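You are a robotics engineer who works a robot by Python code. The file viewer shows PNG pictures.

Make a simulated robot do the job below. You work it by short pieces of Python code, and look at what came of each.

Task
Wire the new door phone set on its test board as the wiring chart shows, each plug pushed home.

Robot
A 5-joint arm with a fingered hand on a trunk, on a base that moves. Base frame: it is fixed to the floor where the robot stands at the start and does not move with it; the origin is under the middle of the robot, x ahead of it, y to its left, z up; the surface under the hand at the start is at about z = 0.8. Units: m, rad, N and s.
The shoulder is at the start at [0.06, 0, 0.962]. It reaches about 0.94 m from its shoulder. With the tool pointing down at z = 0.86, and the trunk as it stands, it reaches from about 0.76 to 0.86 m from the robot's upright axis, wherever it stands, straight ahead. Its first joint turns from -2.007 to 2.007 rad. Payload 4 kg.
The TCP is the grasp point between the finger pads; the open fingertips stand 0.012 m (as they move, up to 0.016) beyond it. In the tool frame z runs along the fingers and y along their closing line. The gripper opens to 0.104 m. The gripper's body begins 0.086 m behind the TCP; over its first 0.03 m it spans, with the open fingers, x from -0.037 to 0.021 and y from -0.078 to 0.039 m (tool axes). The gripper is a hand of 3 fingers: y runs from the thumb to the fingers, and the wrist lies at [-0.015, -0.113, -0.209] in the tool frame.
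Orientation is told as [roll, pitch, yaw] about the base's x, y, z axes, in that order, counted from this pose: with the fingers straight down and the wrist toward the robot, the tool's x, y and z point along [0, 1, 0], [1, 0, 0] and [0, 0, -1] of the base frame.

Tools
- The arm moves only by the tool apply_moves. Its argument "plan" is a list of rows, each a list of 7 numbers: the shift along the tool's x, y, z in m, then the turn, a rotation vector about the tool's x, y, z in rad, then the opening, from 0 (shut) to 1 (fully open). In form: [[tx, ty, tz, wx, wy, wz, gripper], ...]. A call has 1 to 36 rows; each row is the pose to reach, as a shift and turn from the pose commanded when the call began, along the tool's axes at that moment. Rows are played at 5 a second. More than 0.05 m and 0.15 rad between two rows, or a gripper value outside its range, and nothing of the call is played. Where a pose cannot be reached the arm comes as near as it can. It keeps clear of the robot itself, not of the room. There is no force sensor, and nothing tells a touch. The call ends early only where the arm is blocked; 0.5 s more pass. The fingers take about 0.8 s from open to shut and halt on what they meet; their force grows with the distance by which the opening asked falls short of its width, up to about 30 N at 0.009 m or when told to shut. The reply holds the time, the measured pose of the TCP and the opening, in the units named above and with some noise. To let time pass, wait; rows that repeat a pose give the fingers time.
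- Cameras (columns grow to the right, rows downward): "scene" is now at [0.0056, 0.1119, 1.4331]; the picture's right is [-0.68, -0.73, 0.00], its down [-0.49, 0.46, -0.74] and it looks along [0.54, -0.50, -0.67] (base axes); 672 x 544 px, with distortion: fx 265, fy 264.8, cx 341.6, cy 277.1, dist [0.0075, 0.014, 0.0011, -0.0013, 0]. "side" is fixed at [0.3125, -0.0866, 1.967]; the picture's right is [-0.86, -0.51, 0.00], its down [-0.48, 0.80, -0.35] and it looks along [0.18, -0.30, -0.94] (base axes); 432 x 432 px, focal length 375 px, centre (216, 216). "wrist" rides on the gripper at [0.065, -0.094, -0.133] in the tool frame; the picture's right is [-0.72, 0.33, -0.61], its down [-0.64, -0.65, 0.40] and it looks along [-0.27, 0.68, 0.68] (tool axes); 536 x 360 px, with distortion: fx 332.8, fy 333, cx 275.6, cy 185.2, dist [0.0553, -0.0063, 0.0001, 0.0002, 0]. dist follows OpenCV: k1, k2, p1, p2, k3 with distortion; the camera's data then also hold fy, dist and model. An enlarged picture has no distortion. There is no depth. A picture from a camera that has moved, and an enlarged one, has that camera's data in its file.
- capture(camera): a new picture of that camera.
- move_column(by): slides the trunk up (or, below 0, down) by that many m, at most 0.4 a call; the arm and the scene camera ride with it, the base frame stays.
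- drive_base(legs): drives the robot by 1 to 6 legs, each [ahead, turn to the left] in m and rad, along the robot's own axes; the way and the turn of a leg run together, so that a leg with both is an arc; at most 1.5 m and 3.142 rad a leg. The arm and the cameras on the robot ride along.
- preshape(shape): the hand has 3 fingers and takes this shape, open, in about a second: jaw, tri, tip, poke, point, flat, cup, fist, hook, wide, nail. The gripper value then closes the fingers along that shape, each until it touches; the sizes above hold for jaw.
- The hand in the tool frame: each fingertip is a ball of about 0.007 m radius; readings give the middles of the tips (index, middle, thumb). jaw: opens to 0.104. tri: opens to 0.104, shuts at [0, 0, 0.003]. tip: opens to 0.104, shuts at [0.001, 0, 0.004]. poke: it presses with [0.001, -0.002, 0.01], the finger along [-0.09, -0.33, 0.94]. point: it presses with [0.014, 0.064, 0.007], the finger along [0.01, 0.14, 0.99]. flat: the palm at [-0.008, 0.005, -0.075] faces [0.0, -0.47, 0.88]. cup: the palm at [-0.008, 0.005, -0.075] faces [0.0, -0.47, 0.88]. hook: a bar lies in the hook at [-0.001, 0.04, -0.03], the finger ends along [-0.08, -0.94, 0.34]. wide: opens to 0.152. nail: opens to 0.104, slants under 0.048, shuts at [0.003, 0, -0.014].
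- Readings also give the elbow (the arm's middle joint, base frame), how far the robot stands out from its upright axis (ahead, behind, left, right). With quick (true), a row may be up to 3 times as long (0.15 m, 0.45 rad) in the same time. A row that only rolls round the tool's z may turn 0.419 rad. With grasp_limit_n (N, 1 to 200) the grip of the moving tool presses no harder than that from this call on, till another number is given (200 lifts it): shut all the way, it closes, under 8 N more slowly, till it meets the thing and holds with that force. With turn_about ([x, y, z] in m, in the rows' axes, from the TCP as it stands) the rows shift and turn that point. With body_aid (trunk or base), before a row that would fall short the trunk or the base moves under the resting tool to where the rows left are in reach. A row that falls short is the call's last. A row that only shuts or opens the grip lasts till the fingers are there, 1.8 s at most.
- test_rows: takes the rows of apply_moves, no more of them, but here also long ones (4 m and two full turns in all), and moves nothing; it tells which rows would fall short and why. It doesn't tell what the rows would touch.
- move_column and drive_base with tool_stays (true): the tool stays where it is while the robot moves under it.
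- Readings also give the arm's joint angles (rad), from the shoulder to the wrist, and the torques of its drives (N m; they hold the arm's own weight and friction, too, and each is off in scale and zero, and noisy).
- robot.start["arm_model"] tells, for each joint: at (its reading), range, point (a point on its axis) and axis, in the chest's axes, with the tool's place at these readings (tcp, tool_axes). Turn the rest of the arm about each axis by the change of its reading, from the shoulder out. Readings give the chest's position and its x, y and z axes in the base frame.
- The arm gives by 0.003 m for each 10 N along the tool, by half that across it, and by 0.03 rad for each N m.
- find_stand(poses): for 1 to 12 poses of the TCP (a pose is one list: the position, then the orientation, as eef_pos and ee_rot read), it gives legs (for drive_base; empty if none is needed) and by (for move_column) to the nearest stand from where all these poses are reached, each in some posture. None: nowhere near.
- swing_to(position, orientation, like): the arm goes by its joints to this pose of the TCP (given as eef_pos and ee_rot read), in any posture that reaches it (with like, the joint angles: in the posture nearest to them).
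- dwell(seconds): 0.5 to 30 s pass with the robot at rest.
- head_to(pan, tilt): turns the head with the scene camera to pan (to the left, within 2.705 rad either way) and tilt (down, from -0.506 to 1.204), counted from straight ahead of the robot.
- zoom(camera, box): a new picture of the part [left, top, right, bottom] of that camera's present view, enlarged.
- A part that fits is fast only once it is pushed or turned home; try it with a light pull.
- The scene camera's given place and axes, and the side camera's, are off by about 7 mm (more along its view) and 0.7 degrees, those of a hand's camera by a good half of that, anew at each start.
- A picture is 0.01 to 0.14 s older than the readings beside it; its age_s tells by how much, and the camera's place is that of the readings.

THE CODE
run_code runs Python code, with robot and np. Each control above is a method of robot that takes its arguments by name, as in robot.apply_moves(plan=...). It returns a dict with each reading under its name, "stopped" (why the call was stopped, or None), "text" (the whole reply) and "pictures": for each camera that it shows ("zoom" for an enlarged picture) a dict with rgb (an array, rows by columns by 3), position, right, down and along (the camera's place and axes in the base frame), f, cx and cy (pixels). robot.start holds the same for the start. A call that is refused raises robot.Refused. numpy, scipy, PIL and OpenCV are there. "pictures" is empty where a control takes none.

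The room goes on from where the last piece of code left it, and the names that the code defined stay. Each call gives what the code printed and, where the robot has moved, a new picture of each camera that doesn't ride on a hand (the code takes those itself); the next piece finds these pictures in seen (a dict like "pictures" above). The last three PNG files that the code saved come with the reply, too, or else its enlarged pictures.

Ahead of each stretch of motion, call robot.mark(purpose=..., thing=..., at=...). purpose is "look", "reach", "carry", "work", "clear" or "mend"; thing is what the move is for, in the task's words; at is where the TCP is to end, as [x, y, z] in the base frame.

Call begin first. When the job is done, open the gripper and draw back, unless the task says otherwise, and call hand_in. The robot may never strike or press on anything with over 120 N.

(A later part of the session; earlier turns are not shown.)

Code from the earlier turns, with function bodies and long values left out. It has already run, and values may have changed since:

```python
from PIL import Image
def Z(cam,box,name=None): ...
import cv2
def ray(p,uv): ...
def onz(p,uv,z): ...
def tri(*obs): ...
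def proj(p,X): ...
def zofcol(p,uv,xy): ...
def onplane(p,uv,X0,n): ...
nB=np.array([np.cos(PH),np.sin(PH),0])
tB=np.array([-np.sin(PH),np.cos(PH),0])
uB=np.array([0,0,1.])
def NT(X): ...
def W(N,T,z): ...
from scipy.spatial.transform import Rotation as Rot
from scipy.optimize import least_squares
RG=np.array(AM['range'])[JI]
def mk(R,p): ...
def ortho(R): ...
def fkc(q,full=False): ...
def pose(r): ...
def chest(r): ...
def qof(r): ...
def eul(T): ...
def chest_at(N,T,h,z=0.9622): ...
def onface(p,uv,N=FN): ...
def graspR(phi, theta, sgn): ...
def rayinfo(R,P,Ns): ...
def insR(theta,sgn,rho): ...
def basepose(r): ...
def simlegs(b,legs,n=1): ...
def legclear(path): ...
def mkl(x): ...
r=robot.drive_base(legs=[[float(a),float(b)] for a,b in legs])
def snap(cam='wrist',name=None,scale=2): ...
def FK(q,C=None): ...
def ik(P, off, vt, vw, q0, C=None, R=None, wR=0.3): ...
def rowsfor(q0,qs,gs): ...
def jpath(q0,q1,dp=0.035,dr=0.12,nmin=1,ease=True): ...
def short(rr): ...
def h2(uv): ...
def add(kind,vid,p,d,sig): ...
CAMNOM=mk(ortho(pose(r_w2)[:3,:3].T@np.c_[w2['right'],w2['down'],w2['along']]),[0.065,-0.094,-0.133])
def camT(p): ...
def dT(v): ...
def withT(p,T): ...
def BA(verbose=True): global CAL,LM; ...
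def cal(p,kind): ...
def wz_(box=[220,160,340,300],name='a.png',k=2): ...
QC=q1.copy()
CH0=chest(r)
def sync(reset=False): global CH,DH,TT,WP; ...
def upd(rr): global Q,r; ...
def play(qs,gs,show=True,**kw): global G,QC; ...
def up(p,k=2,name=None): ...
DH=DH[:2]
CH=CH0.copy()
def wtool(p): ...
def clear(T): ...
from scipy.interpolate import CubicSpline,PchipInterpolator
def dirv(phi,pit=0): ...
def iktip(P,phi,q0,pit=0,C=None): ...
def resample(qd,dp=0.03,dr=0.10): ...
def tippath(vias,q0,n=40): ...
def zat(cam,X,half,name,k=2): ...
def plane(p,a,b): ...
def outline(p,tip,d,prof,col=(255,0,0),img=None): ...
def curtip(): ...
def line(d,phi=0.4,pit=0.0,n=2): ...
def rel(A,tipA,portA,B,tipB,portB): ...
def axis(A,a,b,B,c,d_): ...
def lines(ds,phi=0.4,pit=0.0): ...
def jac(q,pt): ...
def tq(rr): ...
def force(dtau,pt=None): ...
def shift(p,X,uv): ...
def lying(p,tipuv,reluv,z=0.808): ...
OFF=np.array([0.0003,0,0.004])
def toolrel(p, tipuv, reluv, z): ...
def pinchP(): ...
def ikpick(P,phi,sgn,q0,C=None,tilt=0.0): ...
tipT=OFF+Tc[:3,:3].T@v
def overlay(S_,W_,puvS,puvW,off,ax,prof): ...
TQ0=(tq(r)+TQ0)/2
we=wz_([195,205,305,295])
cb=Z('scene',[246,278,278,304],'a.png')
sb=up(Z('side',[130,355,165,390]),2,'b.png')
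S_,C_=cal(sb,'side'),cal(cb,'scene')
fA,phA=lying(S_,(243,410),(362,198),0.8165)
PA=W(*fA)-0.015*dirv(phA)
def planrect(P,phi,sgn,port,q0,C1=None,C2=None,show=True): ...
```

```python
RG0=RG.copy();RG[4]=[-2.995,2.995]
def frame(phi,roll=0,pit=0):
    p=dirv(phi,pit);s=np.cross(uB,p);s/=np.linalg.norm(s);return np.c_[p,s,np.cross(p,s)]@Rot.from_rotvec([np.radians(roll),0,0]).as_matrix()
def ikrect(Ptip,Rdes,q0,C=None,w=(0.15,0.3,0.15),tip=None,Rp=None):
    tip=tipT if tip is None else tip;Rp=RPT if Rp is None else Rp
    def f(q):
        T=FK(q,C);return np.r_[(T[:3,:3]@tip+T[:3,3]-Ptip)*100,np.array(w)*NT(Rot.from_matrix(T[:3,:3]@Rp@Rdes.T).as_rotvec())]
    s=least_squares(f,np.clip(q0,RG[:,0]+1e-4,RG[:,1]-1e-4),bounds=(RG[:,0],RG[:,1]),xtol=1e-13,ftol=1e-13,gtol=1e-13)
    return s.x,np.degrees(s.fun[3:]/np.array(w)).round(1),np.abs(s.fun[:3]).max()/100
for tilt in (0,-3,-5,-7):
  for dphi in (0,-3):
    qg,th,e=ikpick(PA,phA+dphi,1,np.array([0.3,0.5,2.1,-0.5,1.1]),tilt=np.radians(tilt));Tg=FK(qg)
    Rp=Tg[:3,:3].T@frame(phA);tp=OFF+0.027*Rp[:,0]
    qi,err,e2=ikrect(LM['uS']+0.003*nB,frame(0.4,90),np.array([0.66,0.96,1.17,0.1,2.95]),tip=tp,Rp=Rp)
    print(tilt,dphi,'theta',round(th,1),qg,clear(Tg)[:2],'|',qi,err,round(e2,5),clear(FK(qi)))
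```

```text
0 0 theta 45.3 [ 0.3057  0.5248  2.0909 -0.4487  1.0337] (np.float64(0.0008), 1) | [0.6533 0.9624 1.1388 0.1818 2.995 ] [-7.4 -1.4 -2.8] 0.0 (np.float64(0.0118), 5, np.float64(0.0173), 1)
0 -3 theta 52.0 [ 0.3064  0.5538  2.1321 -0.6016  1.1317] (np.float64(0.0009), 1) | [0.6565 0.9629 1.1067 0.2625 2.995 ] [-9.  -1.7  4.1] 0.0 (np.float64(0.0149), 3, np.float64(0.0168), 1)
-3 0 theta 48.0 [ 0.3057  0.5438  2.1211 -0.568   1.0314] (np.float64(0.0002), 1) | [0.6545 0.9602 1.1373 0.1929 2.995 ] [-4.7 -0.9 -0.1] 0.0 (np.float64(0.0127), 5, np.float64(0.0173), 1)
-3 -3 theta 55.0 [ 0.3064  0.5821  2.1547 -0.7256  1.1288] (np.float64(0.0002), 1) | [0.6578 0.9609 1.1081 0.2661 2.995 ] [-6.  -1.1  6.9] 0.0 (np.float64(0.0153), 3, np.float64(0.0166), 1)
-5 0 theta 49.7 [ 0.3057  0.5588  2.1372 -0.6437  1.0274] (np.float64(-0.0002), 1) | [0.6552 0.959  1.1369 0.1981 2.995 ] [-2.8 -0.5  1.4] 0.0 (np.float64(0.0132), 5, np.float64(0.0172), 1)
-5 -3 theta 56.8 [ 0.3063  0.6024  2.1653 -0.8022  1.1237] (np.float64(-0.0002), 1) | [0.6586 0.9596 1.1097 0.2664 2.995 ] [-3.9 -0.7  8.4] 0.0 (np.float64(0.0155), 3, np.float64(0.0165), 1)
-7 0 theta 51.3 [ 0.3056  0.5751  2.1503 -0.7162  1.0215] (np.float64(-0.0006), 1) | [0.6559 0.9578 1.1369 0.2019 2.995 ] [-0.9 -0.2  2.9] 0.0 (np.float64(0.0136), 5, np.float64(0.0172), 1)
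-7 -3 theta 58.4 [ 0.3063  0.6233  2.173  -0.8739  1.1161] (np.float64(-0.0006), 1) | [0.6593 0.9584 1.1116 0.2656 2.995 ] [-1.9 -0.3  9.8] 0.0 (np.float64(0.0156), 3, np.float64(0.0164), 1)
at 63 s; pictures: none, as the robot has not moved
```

```python
def ikpos(P,q0,keep,C=None):
    # pinch point to P, orientation as near as may be to keep
    q,e=ik(P,OFF,None,None,q0,C,R=keep,wR=0.1);return q
def smooth(qv,n=60):
    qv=np.array(qv);Ts=[fkc(q) for q in qv]
    d=np.r_[0,np.cumsum([np.linalg.norm(A[:3,3]-B[:3,3])+0.2*Rot.from_matrix(A[:3,:3].T@B[:3,:3]).magnitude()+1e-5 for A,B in zip(Ts,Ts[1:])])]
    f=PchipInterpolator(d,qv);return [f(a) for a in np.linspace(0,d[-1],n)]
def rep(qs):
    c=[clear(FK(q)) for q in qs];print(len(qs),'rows; min table',min(x[0] for x in c),'min board',min(x[2] for x in c));print(np.array([NT(FK(q)[:3,3]) for q in qs[::3]+[qs[-1]]]).round(3).tolist())
T_=FK(QC)
q_a=ikpos(pinchP()-0.02*T_[:3,2]+0.004*uB,QC,T_[:3,:3]);q_b=ikpos(pinchP()-0.05*T_[:3,2]+0.03*uB,q_a,T_[:3,:3])
TILT=np.radians(-5)
qpre,th,e=ikpick(PA+[0,0,0.02],phA,1,np.array([0.3,0.5,2.1,-0.6,1.03]),tilt=TILT)
qhi,_,_=ikpick(PA+[0,0,0.06],phA,1,qpre,tilt=TILT)
qs1=resample(smooth([QC,q_a,q_b]),0.02,0.08)
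robot.mark(purpose='clear',thing='green plug in hub CHIME port',at=list(FK(q_b)[:3,3]))
play([QC,QC]+qs1,0.24,grasp_limit_n=200)
qs=resample(smooth([QC,qhi,qpre]),0.036,0.115);rep(qs)
```

```text
t 65.6 stopped None NT [ 0.7851 -0.3227  0.9   ] w 0.0262 tips [[0.0003, 0.0193, 0.004], [-0.0085, -0.0042, -0.0478], [0.0002, -0.0208, 0.0036]] q [1.204 0.382 1.859 0.281 2.309] tq [ -0.5  -13.02  -5.78  -0.59  -0.37] chest z 0.9613 
 q err [ 0.0023 -0.0028 -0.0001  0.0034 -0.0028]
23 rows; min table 0.011 min board 0.0672
[[0.78, -0.307, 0.896], [0.753, -0.241, 0.881], [0.706, -0.159, 0.863], [0.641, -0.077, 0.845], [0.567, -0.005, 0.831], [0.498, 0.057, 0.827], [0.458, 0.108, 0.847], [0.46, 0.128, 0.85], [0.459, 0.128, 0.833]]
at 66 s; pictures: scene, side
```

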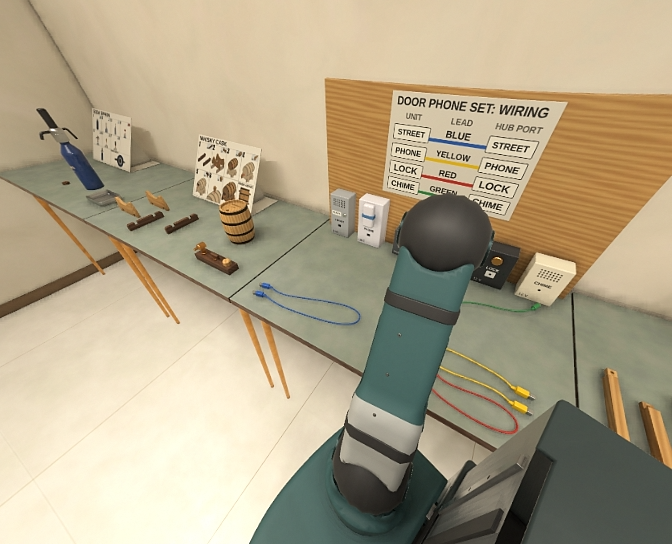

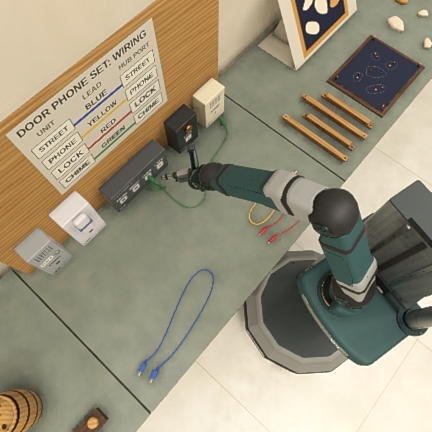

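```python
def q2v(q,C=None): return np.r_[(FK(q,C)@np.r_[OFF,1])[:3],q[1]+q[2]+q[3],q[4]]
def v2q(v,q0,C=None):
    def mkq(x): return np.array([x[0],x[1],x[2],v[3]-x[1]-x[2],v[4]])
    s=least_squares(lambda x:(FK(mkq(x),C)@np.r_[OFF,1])[:3]-v[:3],np.clip(q0[:3],RG[:3,0]+1e-4,RG[:3,1]-1e-4),bounds=(RG[:3,0],RG[:3,1]),xtol=1e-12,ftol=1e-12,gtol=1e-12)
    q=mkq(s.x);assert np.abs(s.fun).max()<1e-4 and abs(q[3])<2.0,(s.fun,q,NT(v[:3]));return q
def cpath(vs,n=70,q0=None,C=None):
    q0=QC if q0 is None else q0
    V=np.array([q2v(q0,C)]+list(vs));d=np.r_[0,np.cumsum(np.linalg.norm(np.diff(V[:,:3],axis=0),axis=1)+0.15*np.linalg.norm(np.diff(V[:,3:],axis=0),axis=1)+1e-5)]
    f=PchipInterpolator(d,V);qd=[q0]
    for a in np.linspace(0,d[-1],n)[1:]: qd.append(v2q(f(a),qd[-1],C))
    return qd
qs=resample(cpath([q2v(qhi)+np.r_[0.02*nB-0.03*tB,0.03,0.08],q2v(qpre)]),0.036,0.115);rep(qs)
robot.mark(purpose='reach',thing='blue lead plug',at=list(PA))
play(qs,0.24)
print(sync(True),NT(pinchP()))
wa=wz_([215,195,335,295])
sa=zat('side',pinchP(),20,'b.png')
```

```text
20 rows; min table 0.0198 min board 0.0718
[[0.775, -0.31, 0.9], [0.733, -0.255, 0.899], [0.677, -0.18, 0.898], [0.615, -0.097, 0.895], [0.555, -0.012, 0.888], [0.501, 0.066, 0.878], [0.465, 0.119, 0.847], [0.459, 0.128, 0.833]]
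t 70.7 stopped None NT [0.4605 0.1259 0.8318] w 0.0261 tips [[0.0003, 0.0193, 0.004], [-0.0085, -0.0042, -0.0478], [0.0002, -0.0208, 0.0036]] q [ 0.309  0.506  2.142 -0.595  1.025] tq [  0.23 -13.14  -4.14  -0.79  -0.24] chest z 0.9613 
 q err [ 0.0033 -0.0003  0.0003  0.0008 -0.0024]
([[0.0012, 0.0013, -0.0014], [0.0002, -0.0012, -0.0004]], array([-0.001 , -0.0006, -0.0036])) [0.4602 0.1304 0.829 ]
at 71 s; pictures: scene, side, a.png, b.png
```

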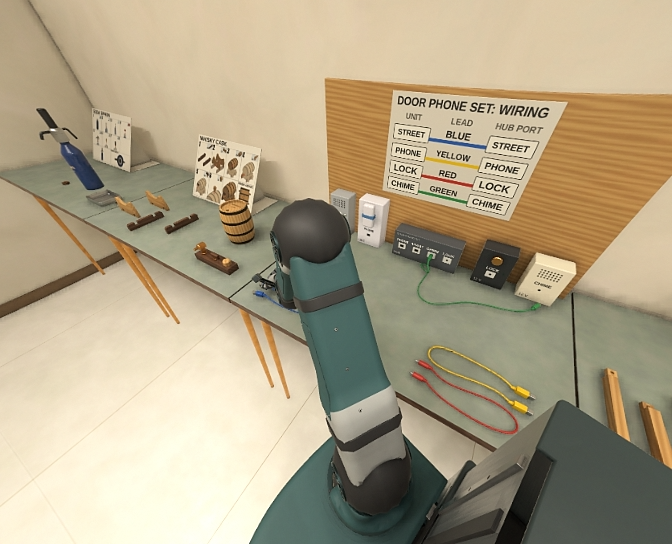

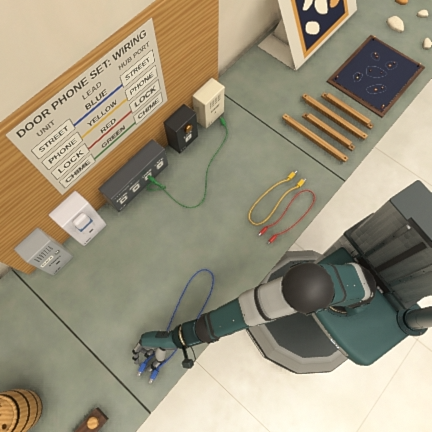

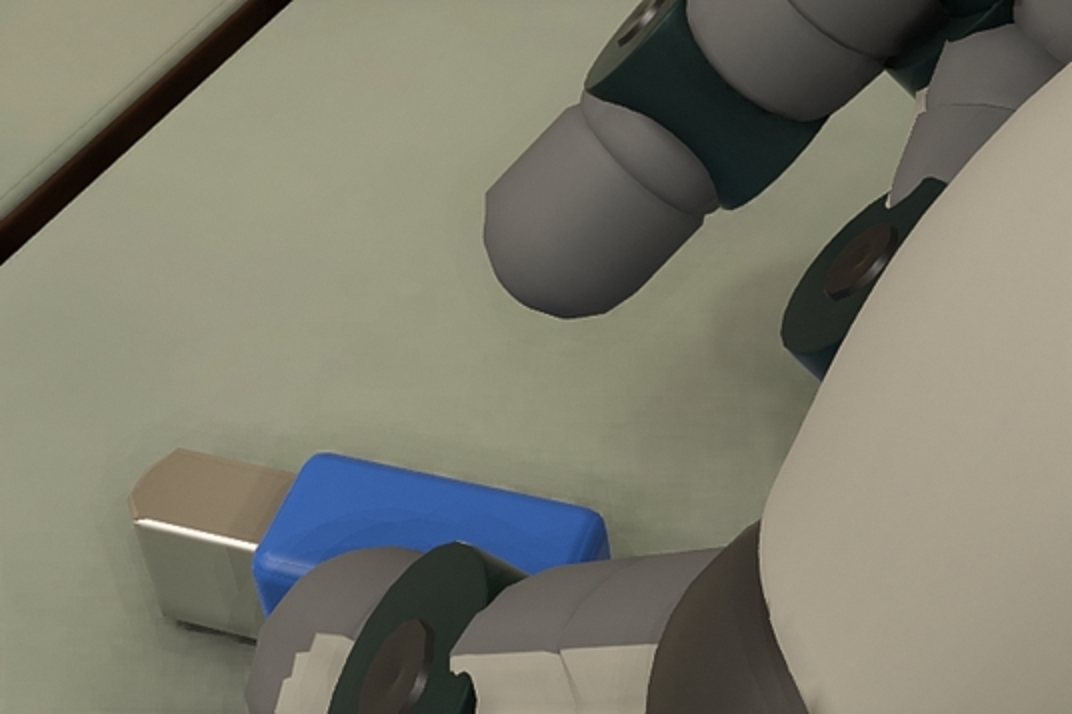

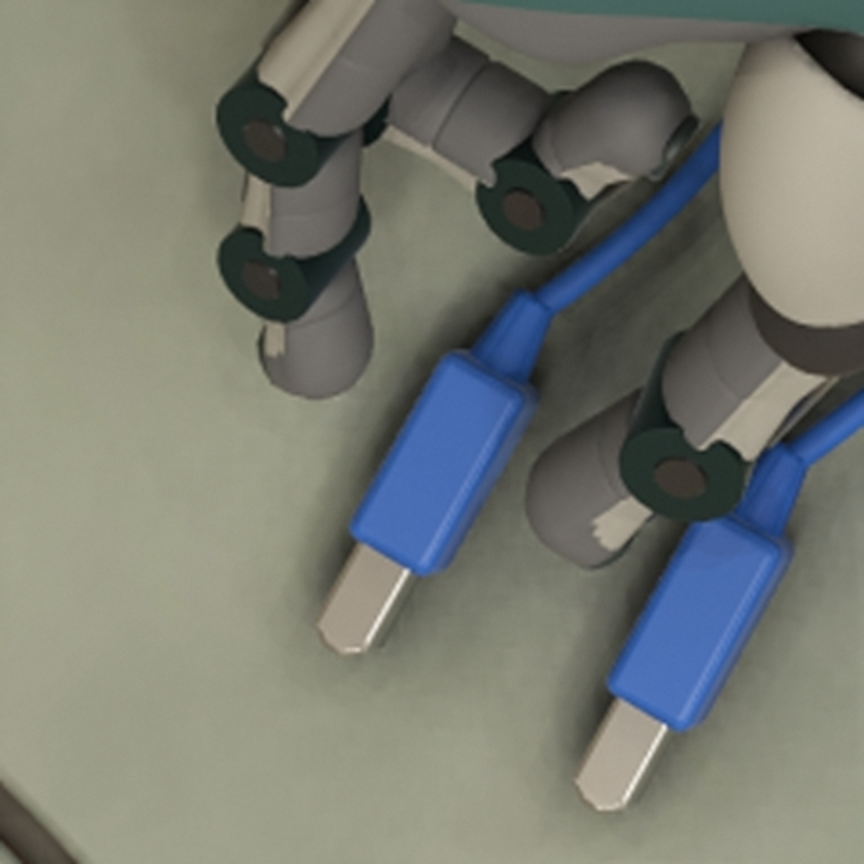

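```python
S_,W_=cal(sa,'side'),cal(wa,'wrist')
for nm,a,b in [('top front far',(352,530),(322,452)),('top back far',(452,352),(598,508)),('top front near',(427,570),(258,560)),('index',(316,341),(572,231)),('thumb',(590,505),(372,673))]:
    X,e=tri((S_,a),(W_,b));print(nm,NT(X),e)
Tc=camT(wa)@np.linalg.inv(CAMNOM);print([NT((Tc@np.r_[t,1])[:3]) for t in r['fingertips']])
print(NT(onz(S_,(316,341),0.8305)),NT(onz(S_,(590,505),0.8275)),NT(onz(S_,(443,462),0.8165)),NT(PA))
```

```text
top front far [0.4599 0.1465 0.8183] [0.0005, 0.0005]
top back far [0.4652 0.1232 0.819 ] [0.0013, 0.0013]
top front near [0.4487 0.1433 0.8195] [0.0007, 0.0007]
index [0.4778 0.1321 0.8325] [0.0011, 0.0011]
thumb [0.4372 0.1217 0.8333] [0.0006, 0.0006]
[array([0.4792, 0.1362, 0.8301]), array([0.4645, 0.0863, 0.8549]), array([0.4404, 0.1266, 0.8268])]
[0.4787 0.1315 0.8305] [0.4382 0.1221 0.8275] [0.4575 0.1327 0.8165] [0.4587 0.1309 0.8105]
at 71 s; pictures: none, as the robot has not moved
```

```python
Pg=pinchP()+0.0033*dirv(phA)+0.0008*nB;Pg[2]=0.8098
qg,th,e=ikpick(Pg,phA,1,QC,tilt=TILT);TQ0=tq(r)
qs=jpath(QC,qg,dp=0.007)
play(qs,0.19)
print(force(tq(r)-TQ0))
wa=wz_([215,195,335,295],'c.png')
```

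```text
t 71.8 stopped None NT [0.4615 0.1298 0.8158] w 0.02 tips [[0.0004, 0.0126, 0.0031], [-0.0084, -0.0034, -0.0508], [0.0006, -0.012, 0.001]] q [ 0.305  0.562  2.133 -0.653  1.03 ] tq [ -0.97 -11.3   -2.76  -0.41  -0.38] chest z 0.9614 
 q err [ 0.0021 -0.0009  0.0037 -0.0089 -0.0023]
[ 2.1197 -0.2247  2.1303]
at 72 s; pictures: scene, side, c.png
```

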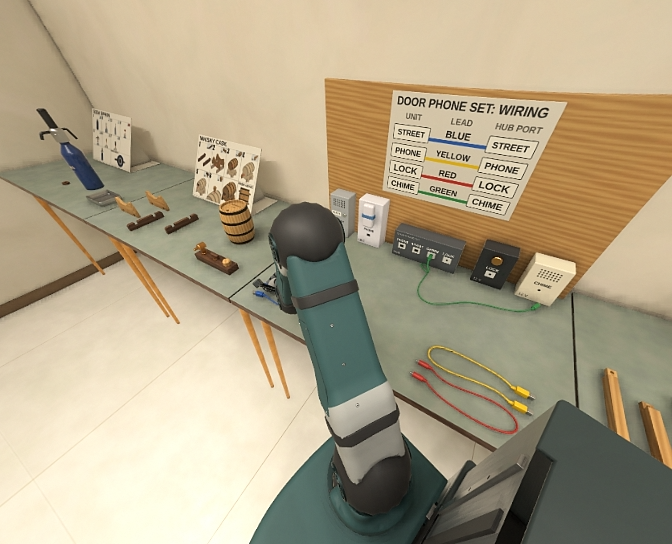

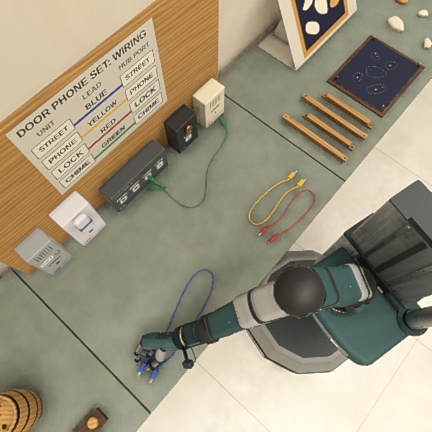

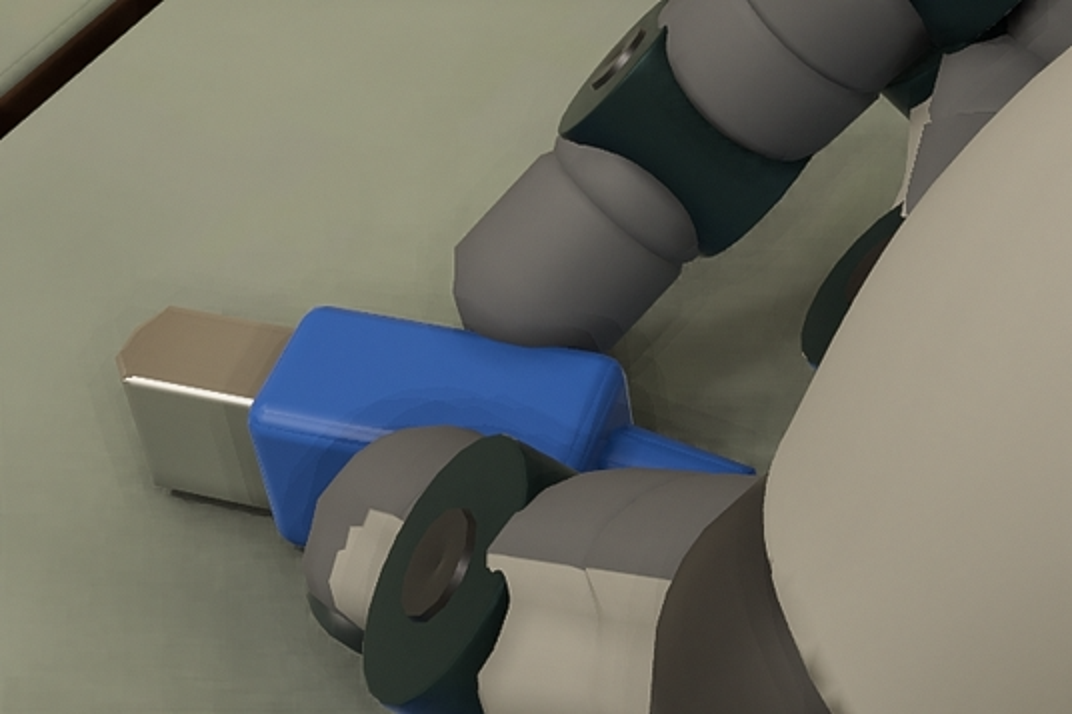

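```python
sa=zat('side',pinchP(),20,'b.png')
ca=zat('scene',pinchP()-0.01*nB,17,'a.png',1)
wa2=wz_([205,215,365,360],'c.png')
print(sync())
```

```text
([[0.0005, 0.0007, 0.0022], [0.0013, -0.0006, 0.0028]], array([ 0.0035, -0.0059, -0.0028]))
at 72 s; pictures: b.png, a.png, c.png
```

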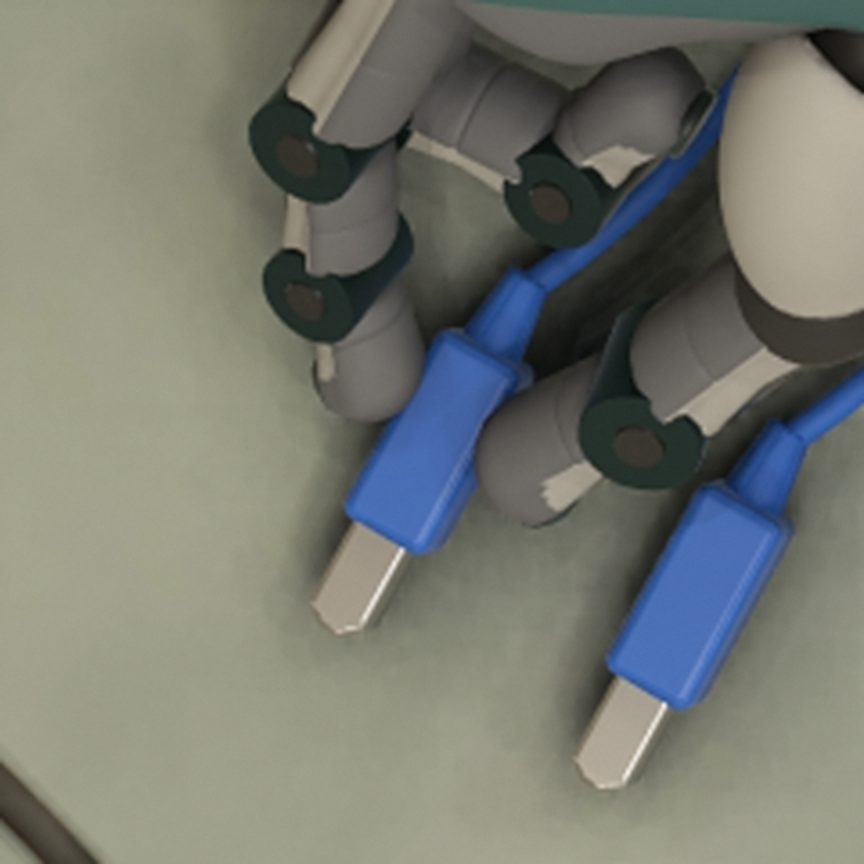

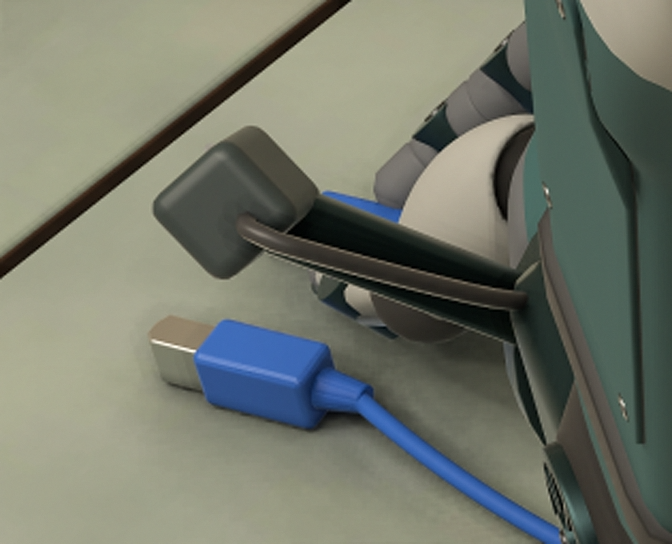

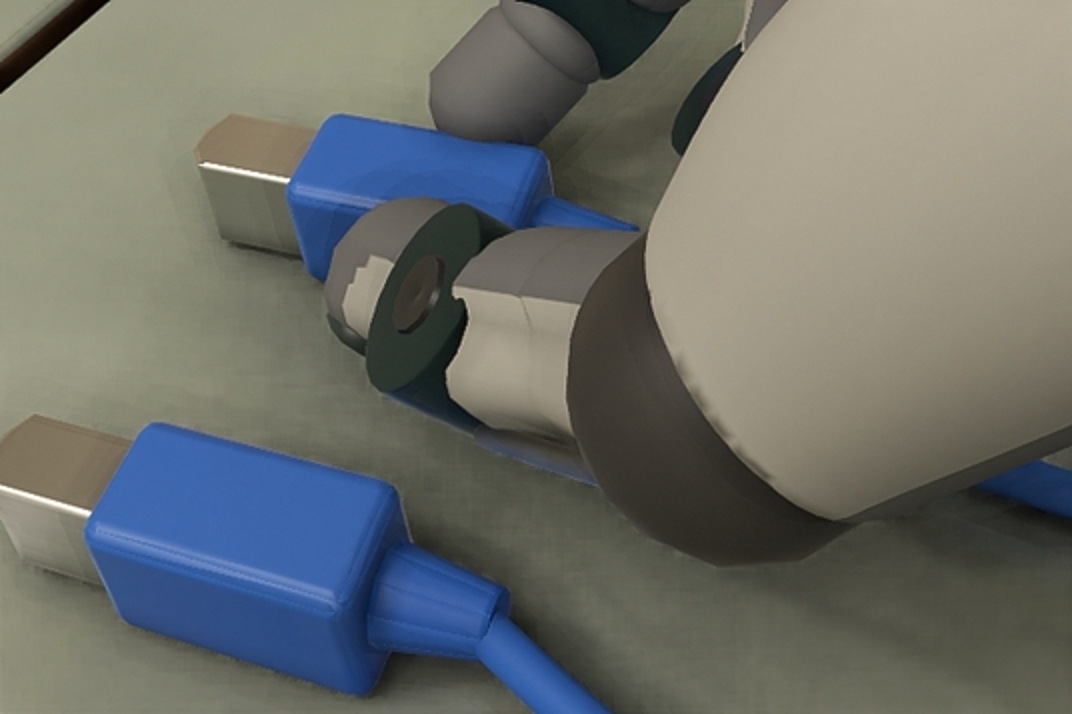

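```python
DH=DH[:2];CH=CH0.copy();CH[:3,3]+=np.mean(DH,0)
qg,th,e=ikpick(Pg+0.002*dirv(phA)-[0,0,0.0005],phA,1,QC,tilt=TILT)
play([QC,qg,qg],0.235)
print(force(tq(r)-TQ0))
wa=wz_([215,195,335,295],'a.png')
sa=zat('side',pinchP(),20,'b.png')
```

```text
t 73.2 stopped None NT [0.4612 0.1317 0.8142] w 0.0239 tips [[0.0005, 0.0193, 0.0047], [-0.0079, -0.0037, -0.0477], [0.0019, -0.0191, 0.0032]] q [ 0.304  0.565  2.129 -0.653  1.031] tq [ -0.39 -12.9   -2.93  -0.51  -0.3 ] chest z 0.9614 
 q err [ 0.0035 -0.0032  0.0036 -0.004  -0.0055]
[ 2.4598  2.3514 -0.4382]
at 73 s; pictures: scene, side, a.png, b.png
```

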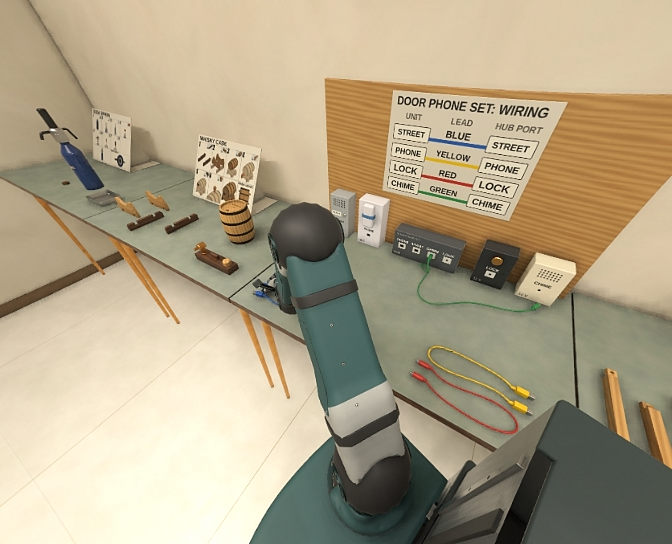

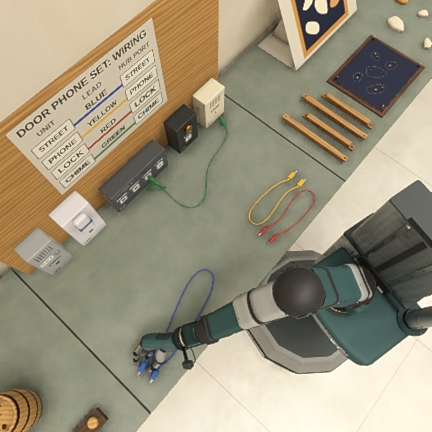

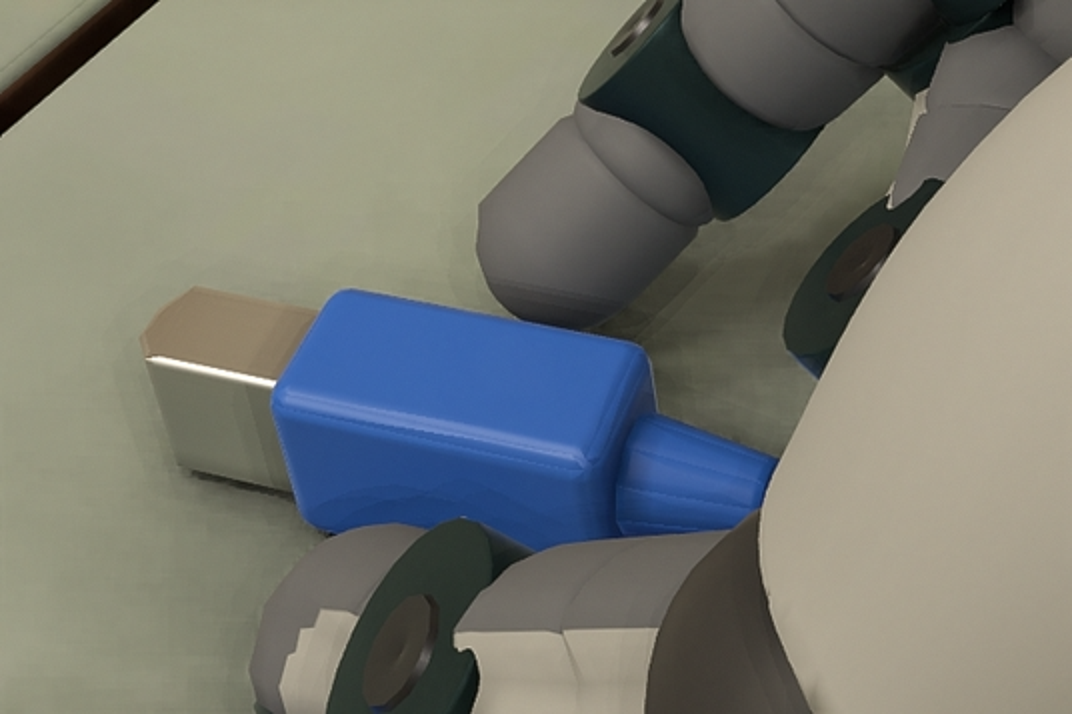

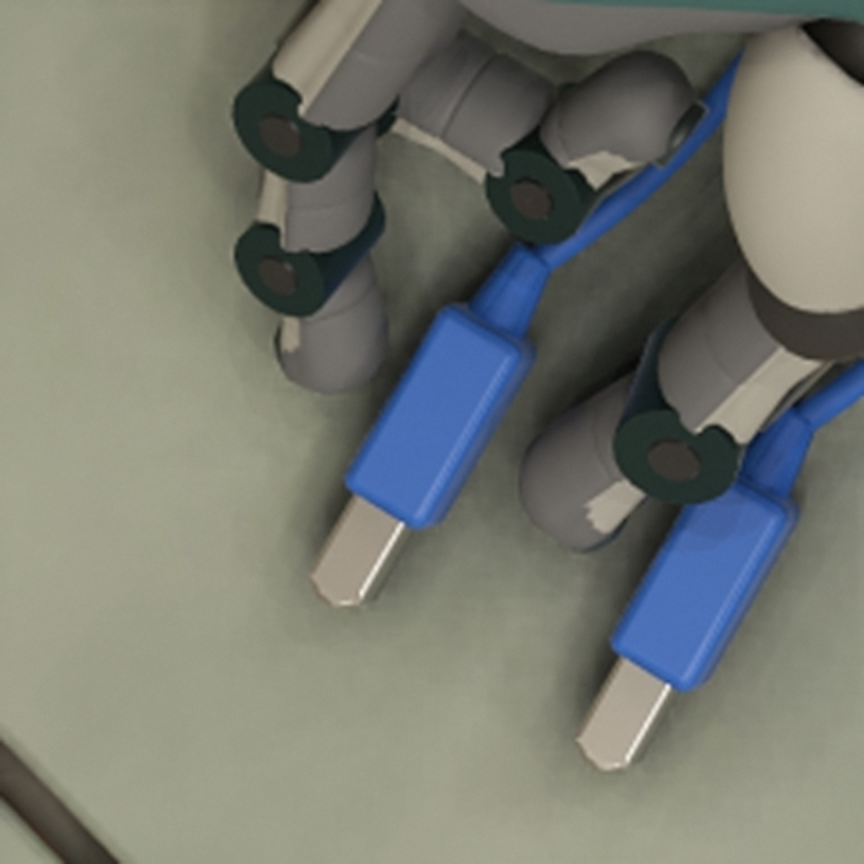

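```python
S_,W_=cal(sa,'side'),cal(wa,'wrist')
for nm,a,b in [('top front far',(349,483),(345,291)),('top back far',(447,308),(636,345)),('top front near',(421,522),(279,397)),('top back near',(518,348),(583,460)),('index',(332,338),(564,243)),('thumb',(583,486),(378,650))]:
    X,e=tri((S_,a),(W_,b));print(nm,NT(X),e)
play([QC]*5,0.0,grasp_limit_n=10)
print(force(tq(r)-TQ0))
wa=wz_([215,195,335,295],'a.png')
sa=zat('side',pinchP(),20,'b.png')
```

```text
top front far [0.4612 0.1465 0.8155] [0.0001, 0.0001]
top back far [0.4666 0.1235 0.8157] [0.0006, 0.0006]
top front near [0.4505 0.1436 0.816 ] [0.0003, 0.0003]
top back near [0.4559 0.1208 0.8159] [0.0009, 0.0009]
index [0.4758 0.1364 0.8123] [0.0004, 0.0004]
thumb [0.4383 0.1268 0.8122] [0.0, 0.0]
t 75.2 stopped None NT [0.4606 0.1327 0.8116] w 0.0134 tips [[0.0014, 0.0125, 0.0032], [-0.0095, -0.003, -0.0554], [0.0012, -0.0113, 0.0021]] q [ 0.304  0.569  2.128 -0.653  1.031] tq [ -0.33 -13.4   -3.5   -0.9   -0.26] chest z 0.9613 
 q err [ 0.0035  0.0008  0.0026 -0.004  -0.0055]
[ 2.1239  1.9488 -1.526 ]
at 75 s; pictures: scene, side, a.png, b.png
```

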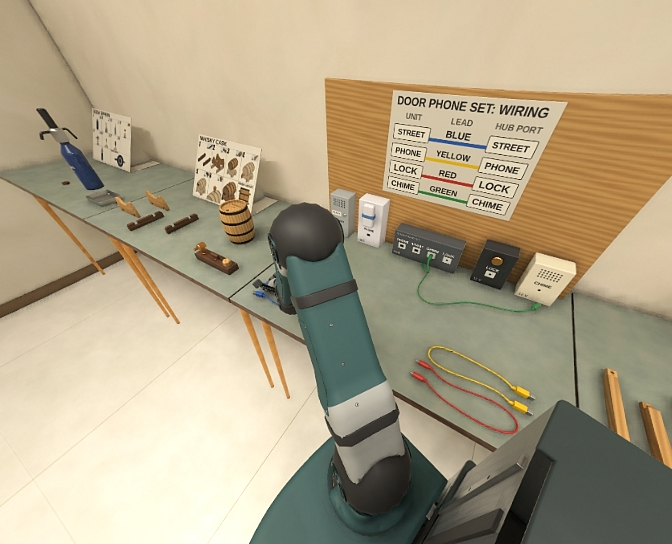

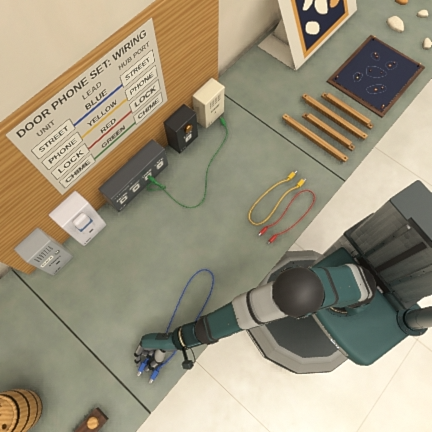

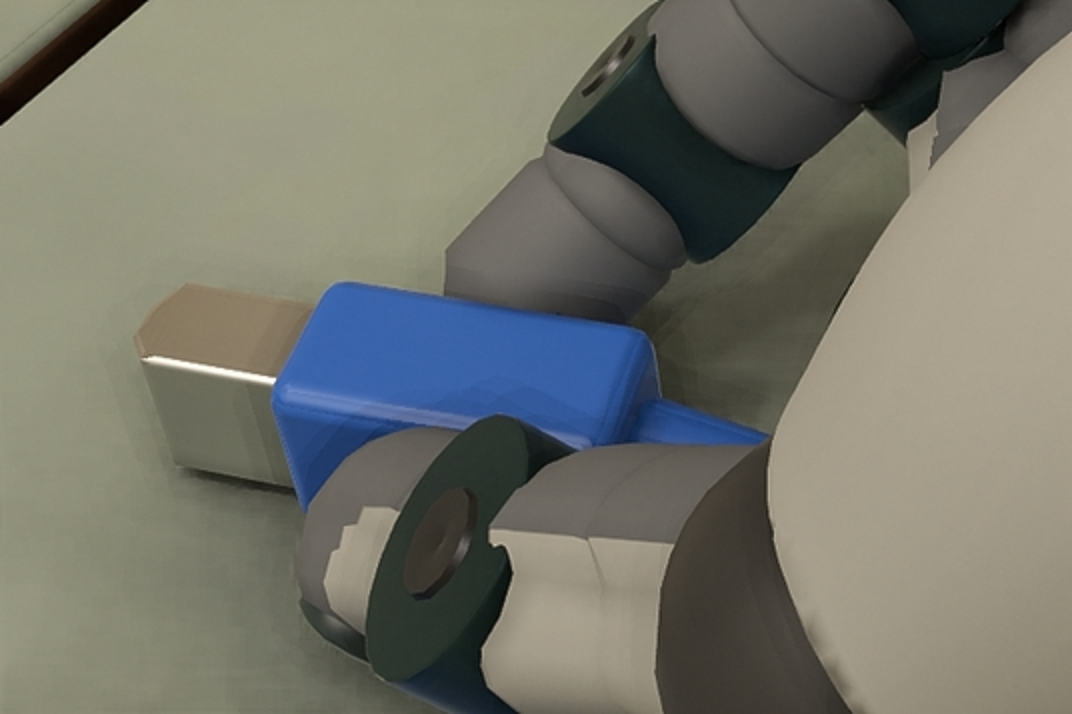

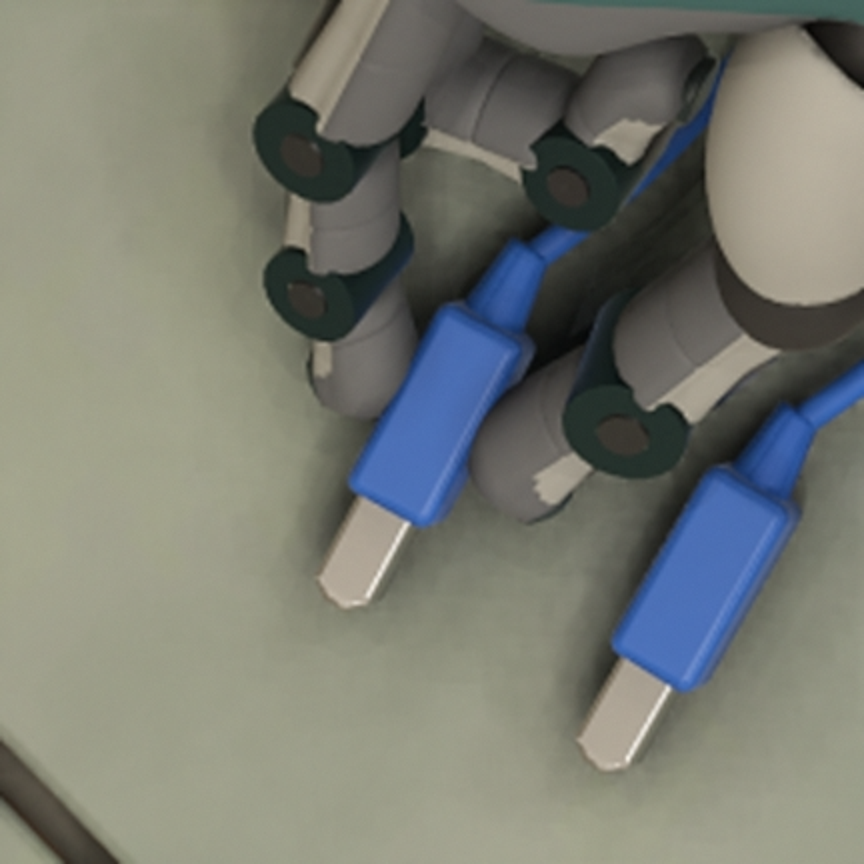

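```python
S_,W_=cal(sa,'side'),cal(wa,'wrist')
pts=[]
for nm,a,b in [('top front far',(353,483),(340,285)),('top back far',(445,306),(640,330)),('top front near',(425,521),(280,394))]:
    X,e=tri((S_,a),(W_,b));print(nm,NT(X),e);pts.append(X)
_,ph=lying(S_,(343,598),(483,324),0.8155)
Tc=camT(wa)@np.linalg.inv(CAMNOM)
Fp=frame(ph);tipW=(pts[0]+pts[2])/2+0.0125*Fp[:,0]-0.0075*uB
RPT=Tc[:3,:3].T@Fp;tipT=(np.linalg.inv(Tc)@np.r_[tipW,1])[:3];pT=RPT[:,0];print(RPT,tipT,RPT.T@(tipT-OFF))
def boxedges(p,T,img=None,col=(255,0,0)):
    img=p['rgb'].copy() if img is None else img
    def ln(a,b):
        A,B=[proj(p,(T@np.r_[x,1])[:3]) for x in (a,b)]
        cv2.line(img,tuple(np.round((A-0.5)*16).astype(int)),tuple(np.round((B-0.5)*16).astype(int)),col,1,cv2.LINE_AA,4)
    for x0,x1,hy,hz in [(-0.012,-0.002,0.004,0.006),(-0.038,-0.012,0.006,0.008)]:
        c=[(hy,hz),(-hy,hz),(-hy,-hz),(hy,-hz)]
        for i in range(4):
            a,b=c[i],c[(i+1)%4]
            ln((x0,*a),(x0,*b));ln((x1,*a),(x1,*b));ln((x0,*a),(x1,*a))
    ln((0,0,0),(-0.048,0,0))
    return img
Image.fromarray(boxedges(W_,mk(Fp,tipW))).save('a.png');Image.fromarray(boxedges(S_,mk(Fp,tipW))).save('b.png')
qi,err,e2=ikrect(LM['uS']-0.015*nB,frame(0.4,90),np.array([0.66,0.96,1.17,0.1,2.95]));print(qi,err,e2,clear(FK(qi)))
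```

```text
top front far [0.4603 0.1462 0.8172] [0.0004, 0.0004]
top back far [0.4665 0.1236 0.8171] [0.0011, 0.0011]
top front near [0.4498 0.1432 0.8173] [0.0006, 0.0006]
tip [0.4517 0.1568 0.8155] rel [0.462  0.1212 0.8155] phi 106.1 len 0.037
[[ 0.6435  0.0407  0.7644]
 [-0.0426 -0.9951  0.0889]
 [ 0.7643 -0.0897 -0.6386]] [ 0.0156 -0.0029  0.0196] [0.0219 0.0021 0.0014]
[0.6432 0.9307 1.1643 0.2449 2.995 ] [-4.2 -0.8  2.8] 1.2098826240869442e-07 (np.float64(0.0134), 3, np.float64(0.0297), 1)
at 75 s; pictures: a.png, b.png
```

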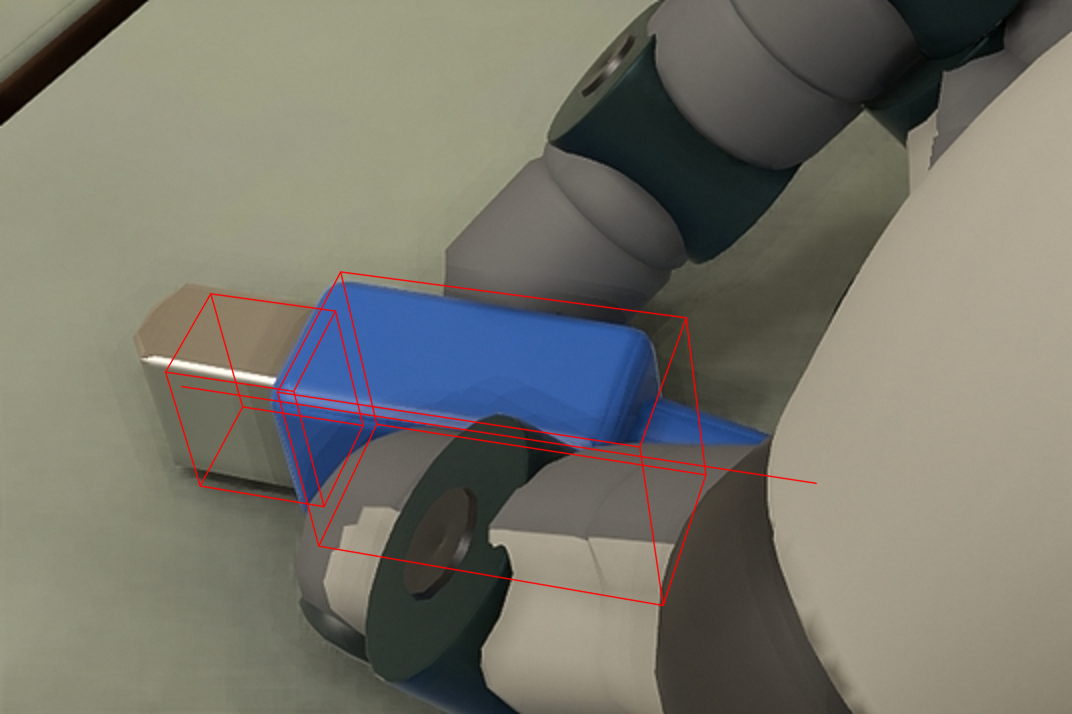

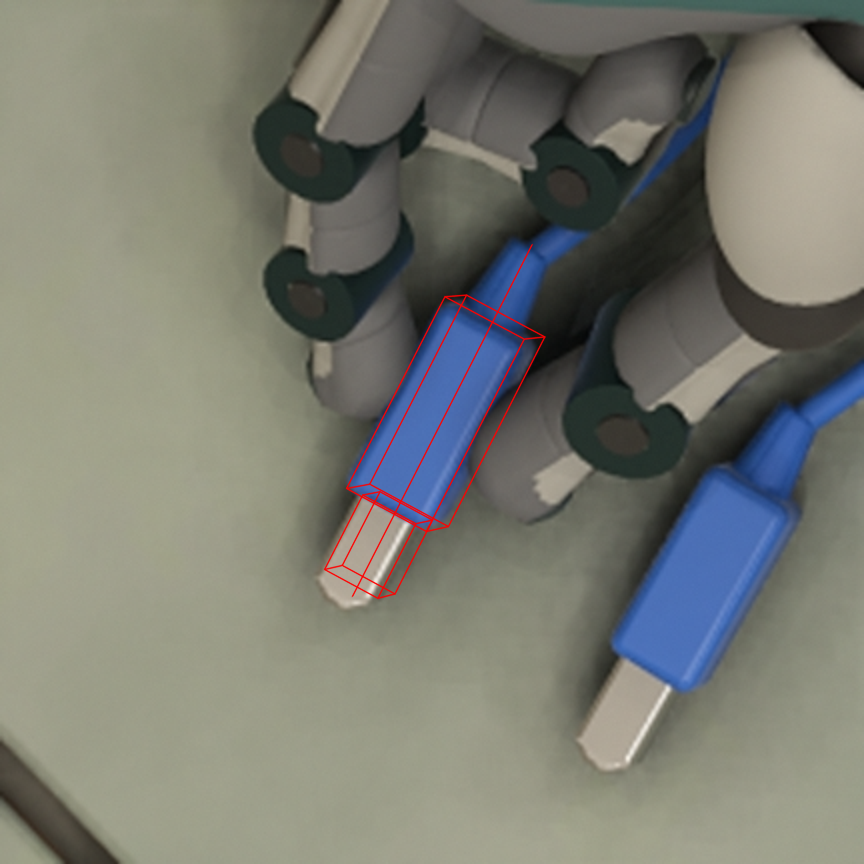

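```python
tipT=tipT+0.0015*pT
qi,err,e2=ikrect(LM['uS']-0.015*nB,frame(0.4,90),qi);vi=q2v(qi);v0=q2v(QC)
vs=[v0+np.r_[0,0,0.02,0,0],0.75*v0+0.25*vi+np.r_[0,0,0.06,0,0],vi+np.r_[-0.05*nB+0.015*uB,0,-0.05],vi]
qs=resample(cpath(vs),0.03,0.11);rep(qs)
robot.mark(purpose='carry',thing='blue lead plug to STREET unit',at=list(FK(qi)[:3,3]))
play(qs,0.0)
print(sync(True))
we=wz_([150,170,320,300])
se=zat('side',LM['uS']-0.025*nB,16,'b.png')
ce=zat('scene',LM['uS']-0.025*nB,20,'c.png',1)
```

```text
24 rows; min table 0.0129 min board 0.0312
[[0.46, 0.132, 0.826], [0.489, 0.129, 0.866], [0.538, 0.122, 0.881], [0.586, 0.115, 0.88], [0.627, 0.107, 0.879], [0.668, 0.099, 0.876], [0.717, 0.093, 0.871], [0.783, 0.089, 0.862], [0.813, 0.089, 0.851]]
t 80.5 stopped None NT [0.8133 0.0885 0.8535] w 0.0111 tips [[0.0001, 0.0119, 0.0042], [-0.0082, -0.0033, -0.0557], [0.0016, -0.0112, 0.0026]] q [0.644 0.93  1.164 0.248 2.99 ] tq [  0.   -19.57  -6.63  -0.66  -0.29] chest z 0.9613 
 q err [ 0.0018  0.0034 -0.0082  0.0068 -0.005 ]
([[0.0038, 0.002, 0.0014], [0.0005, -0.0008, 0.0013]], array([-0.0022, -0.0018, -0.0005]))
at 80 s; pictures: scene, side, a.png, b.png, c.png
```

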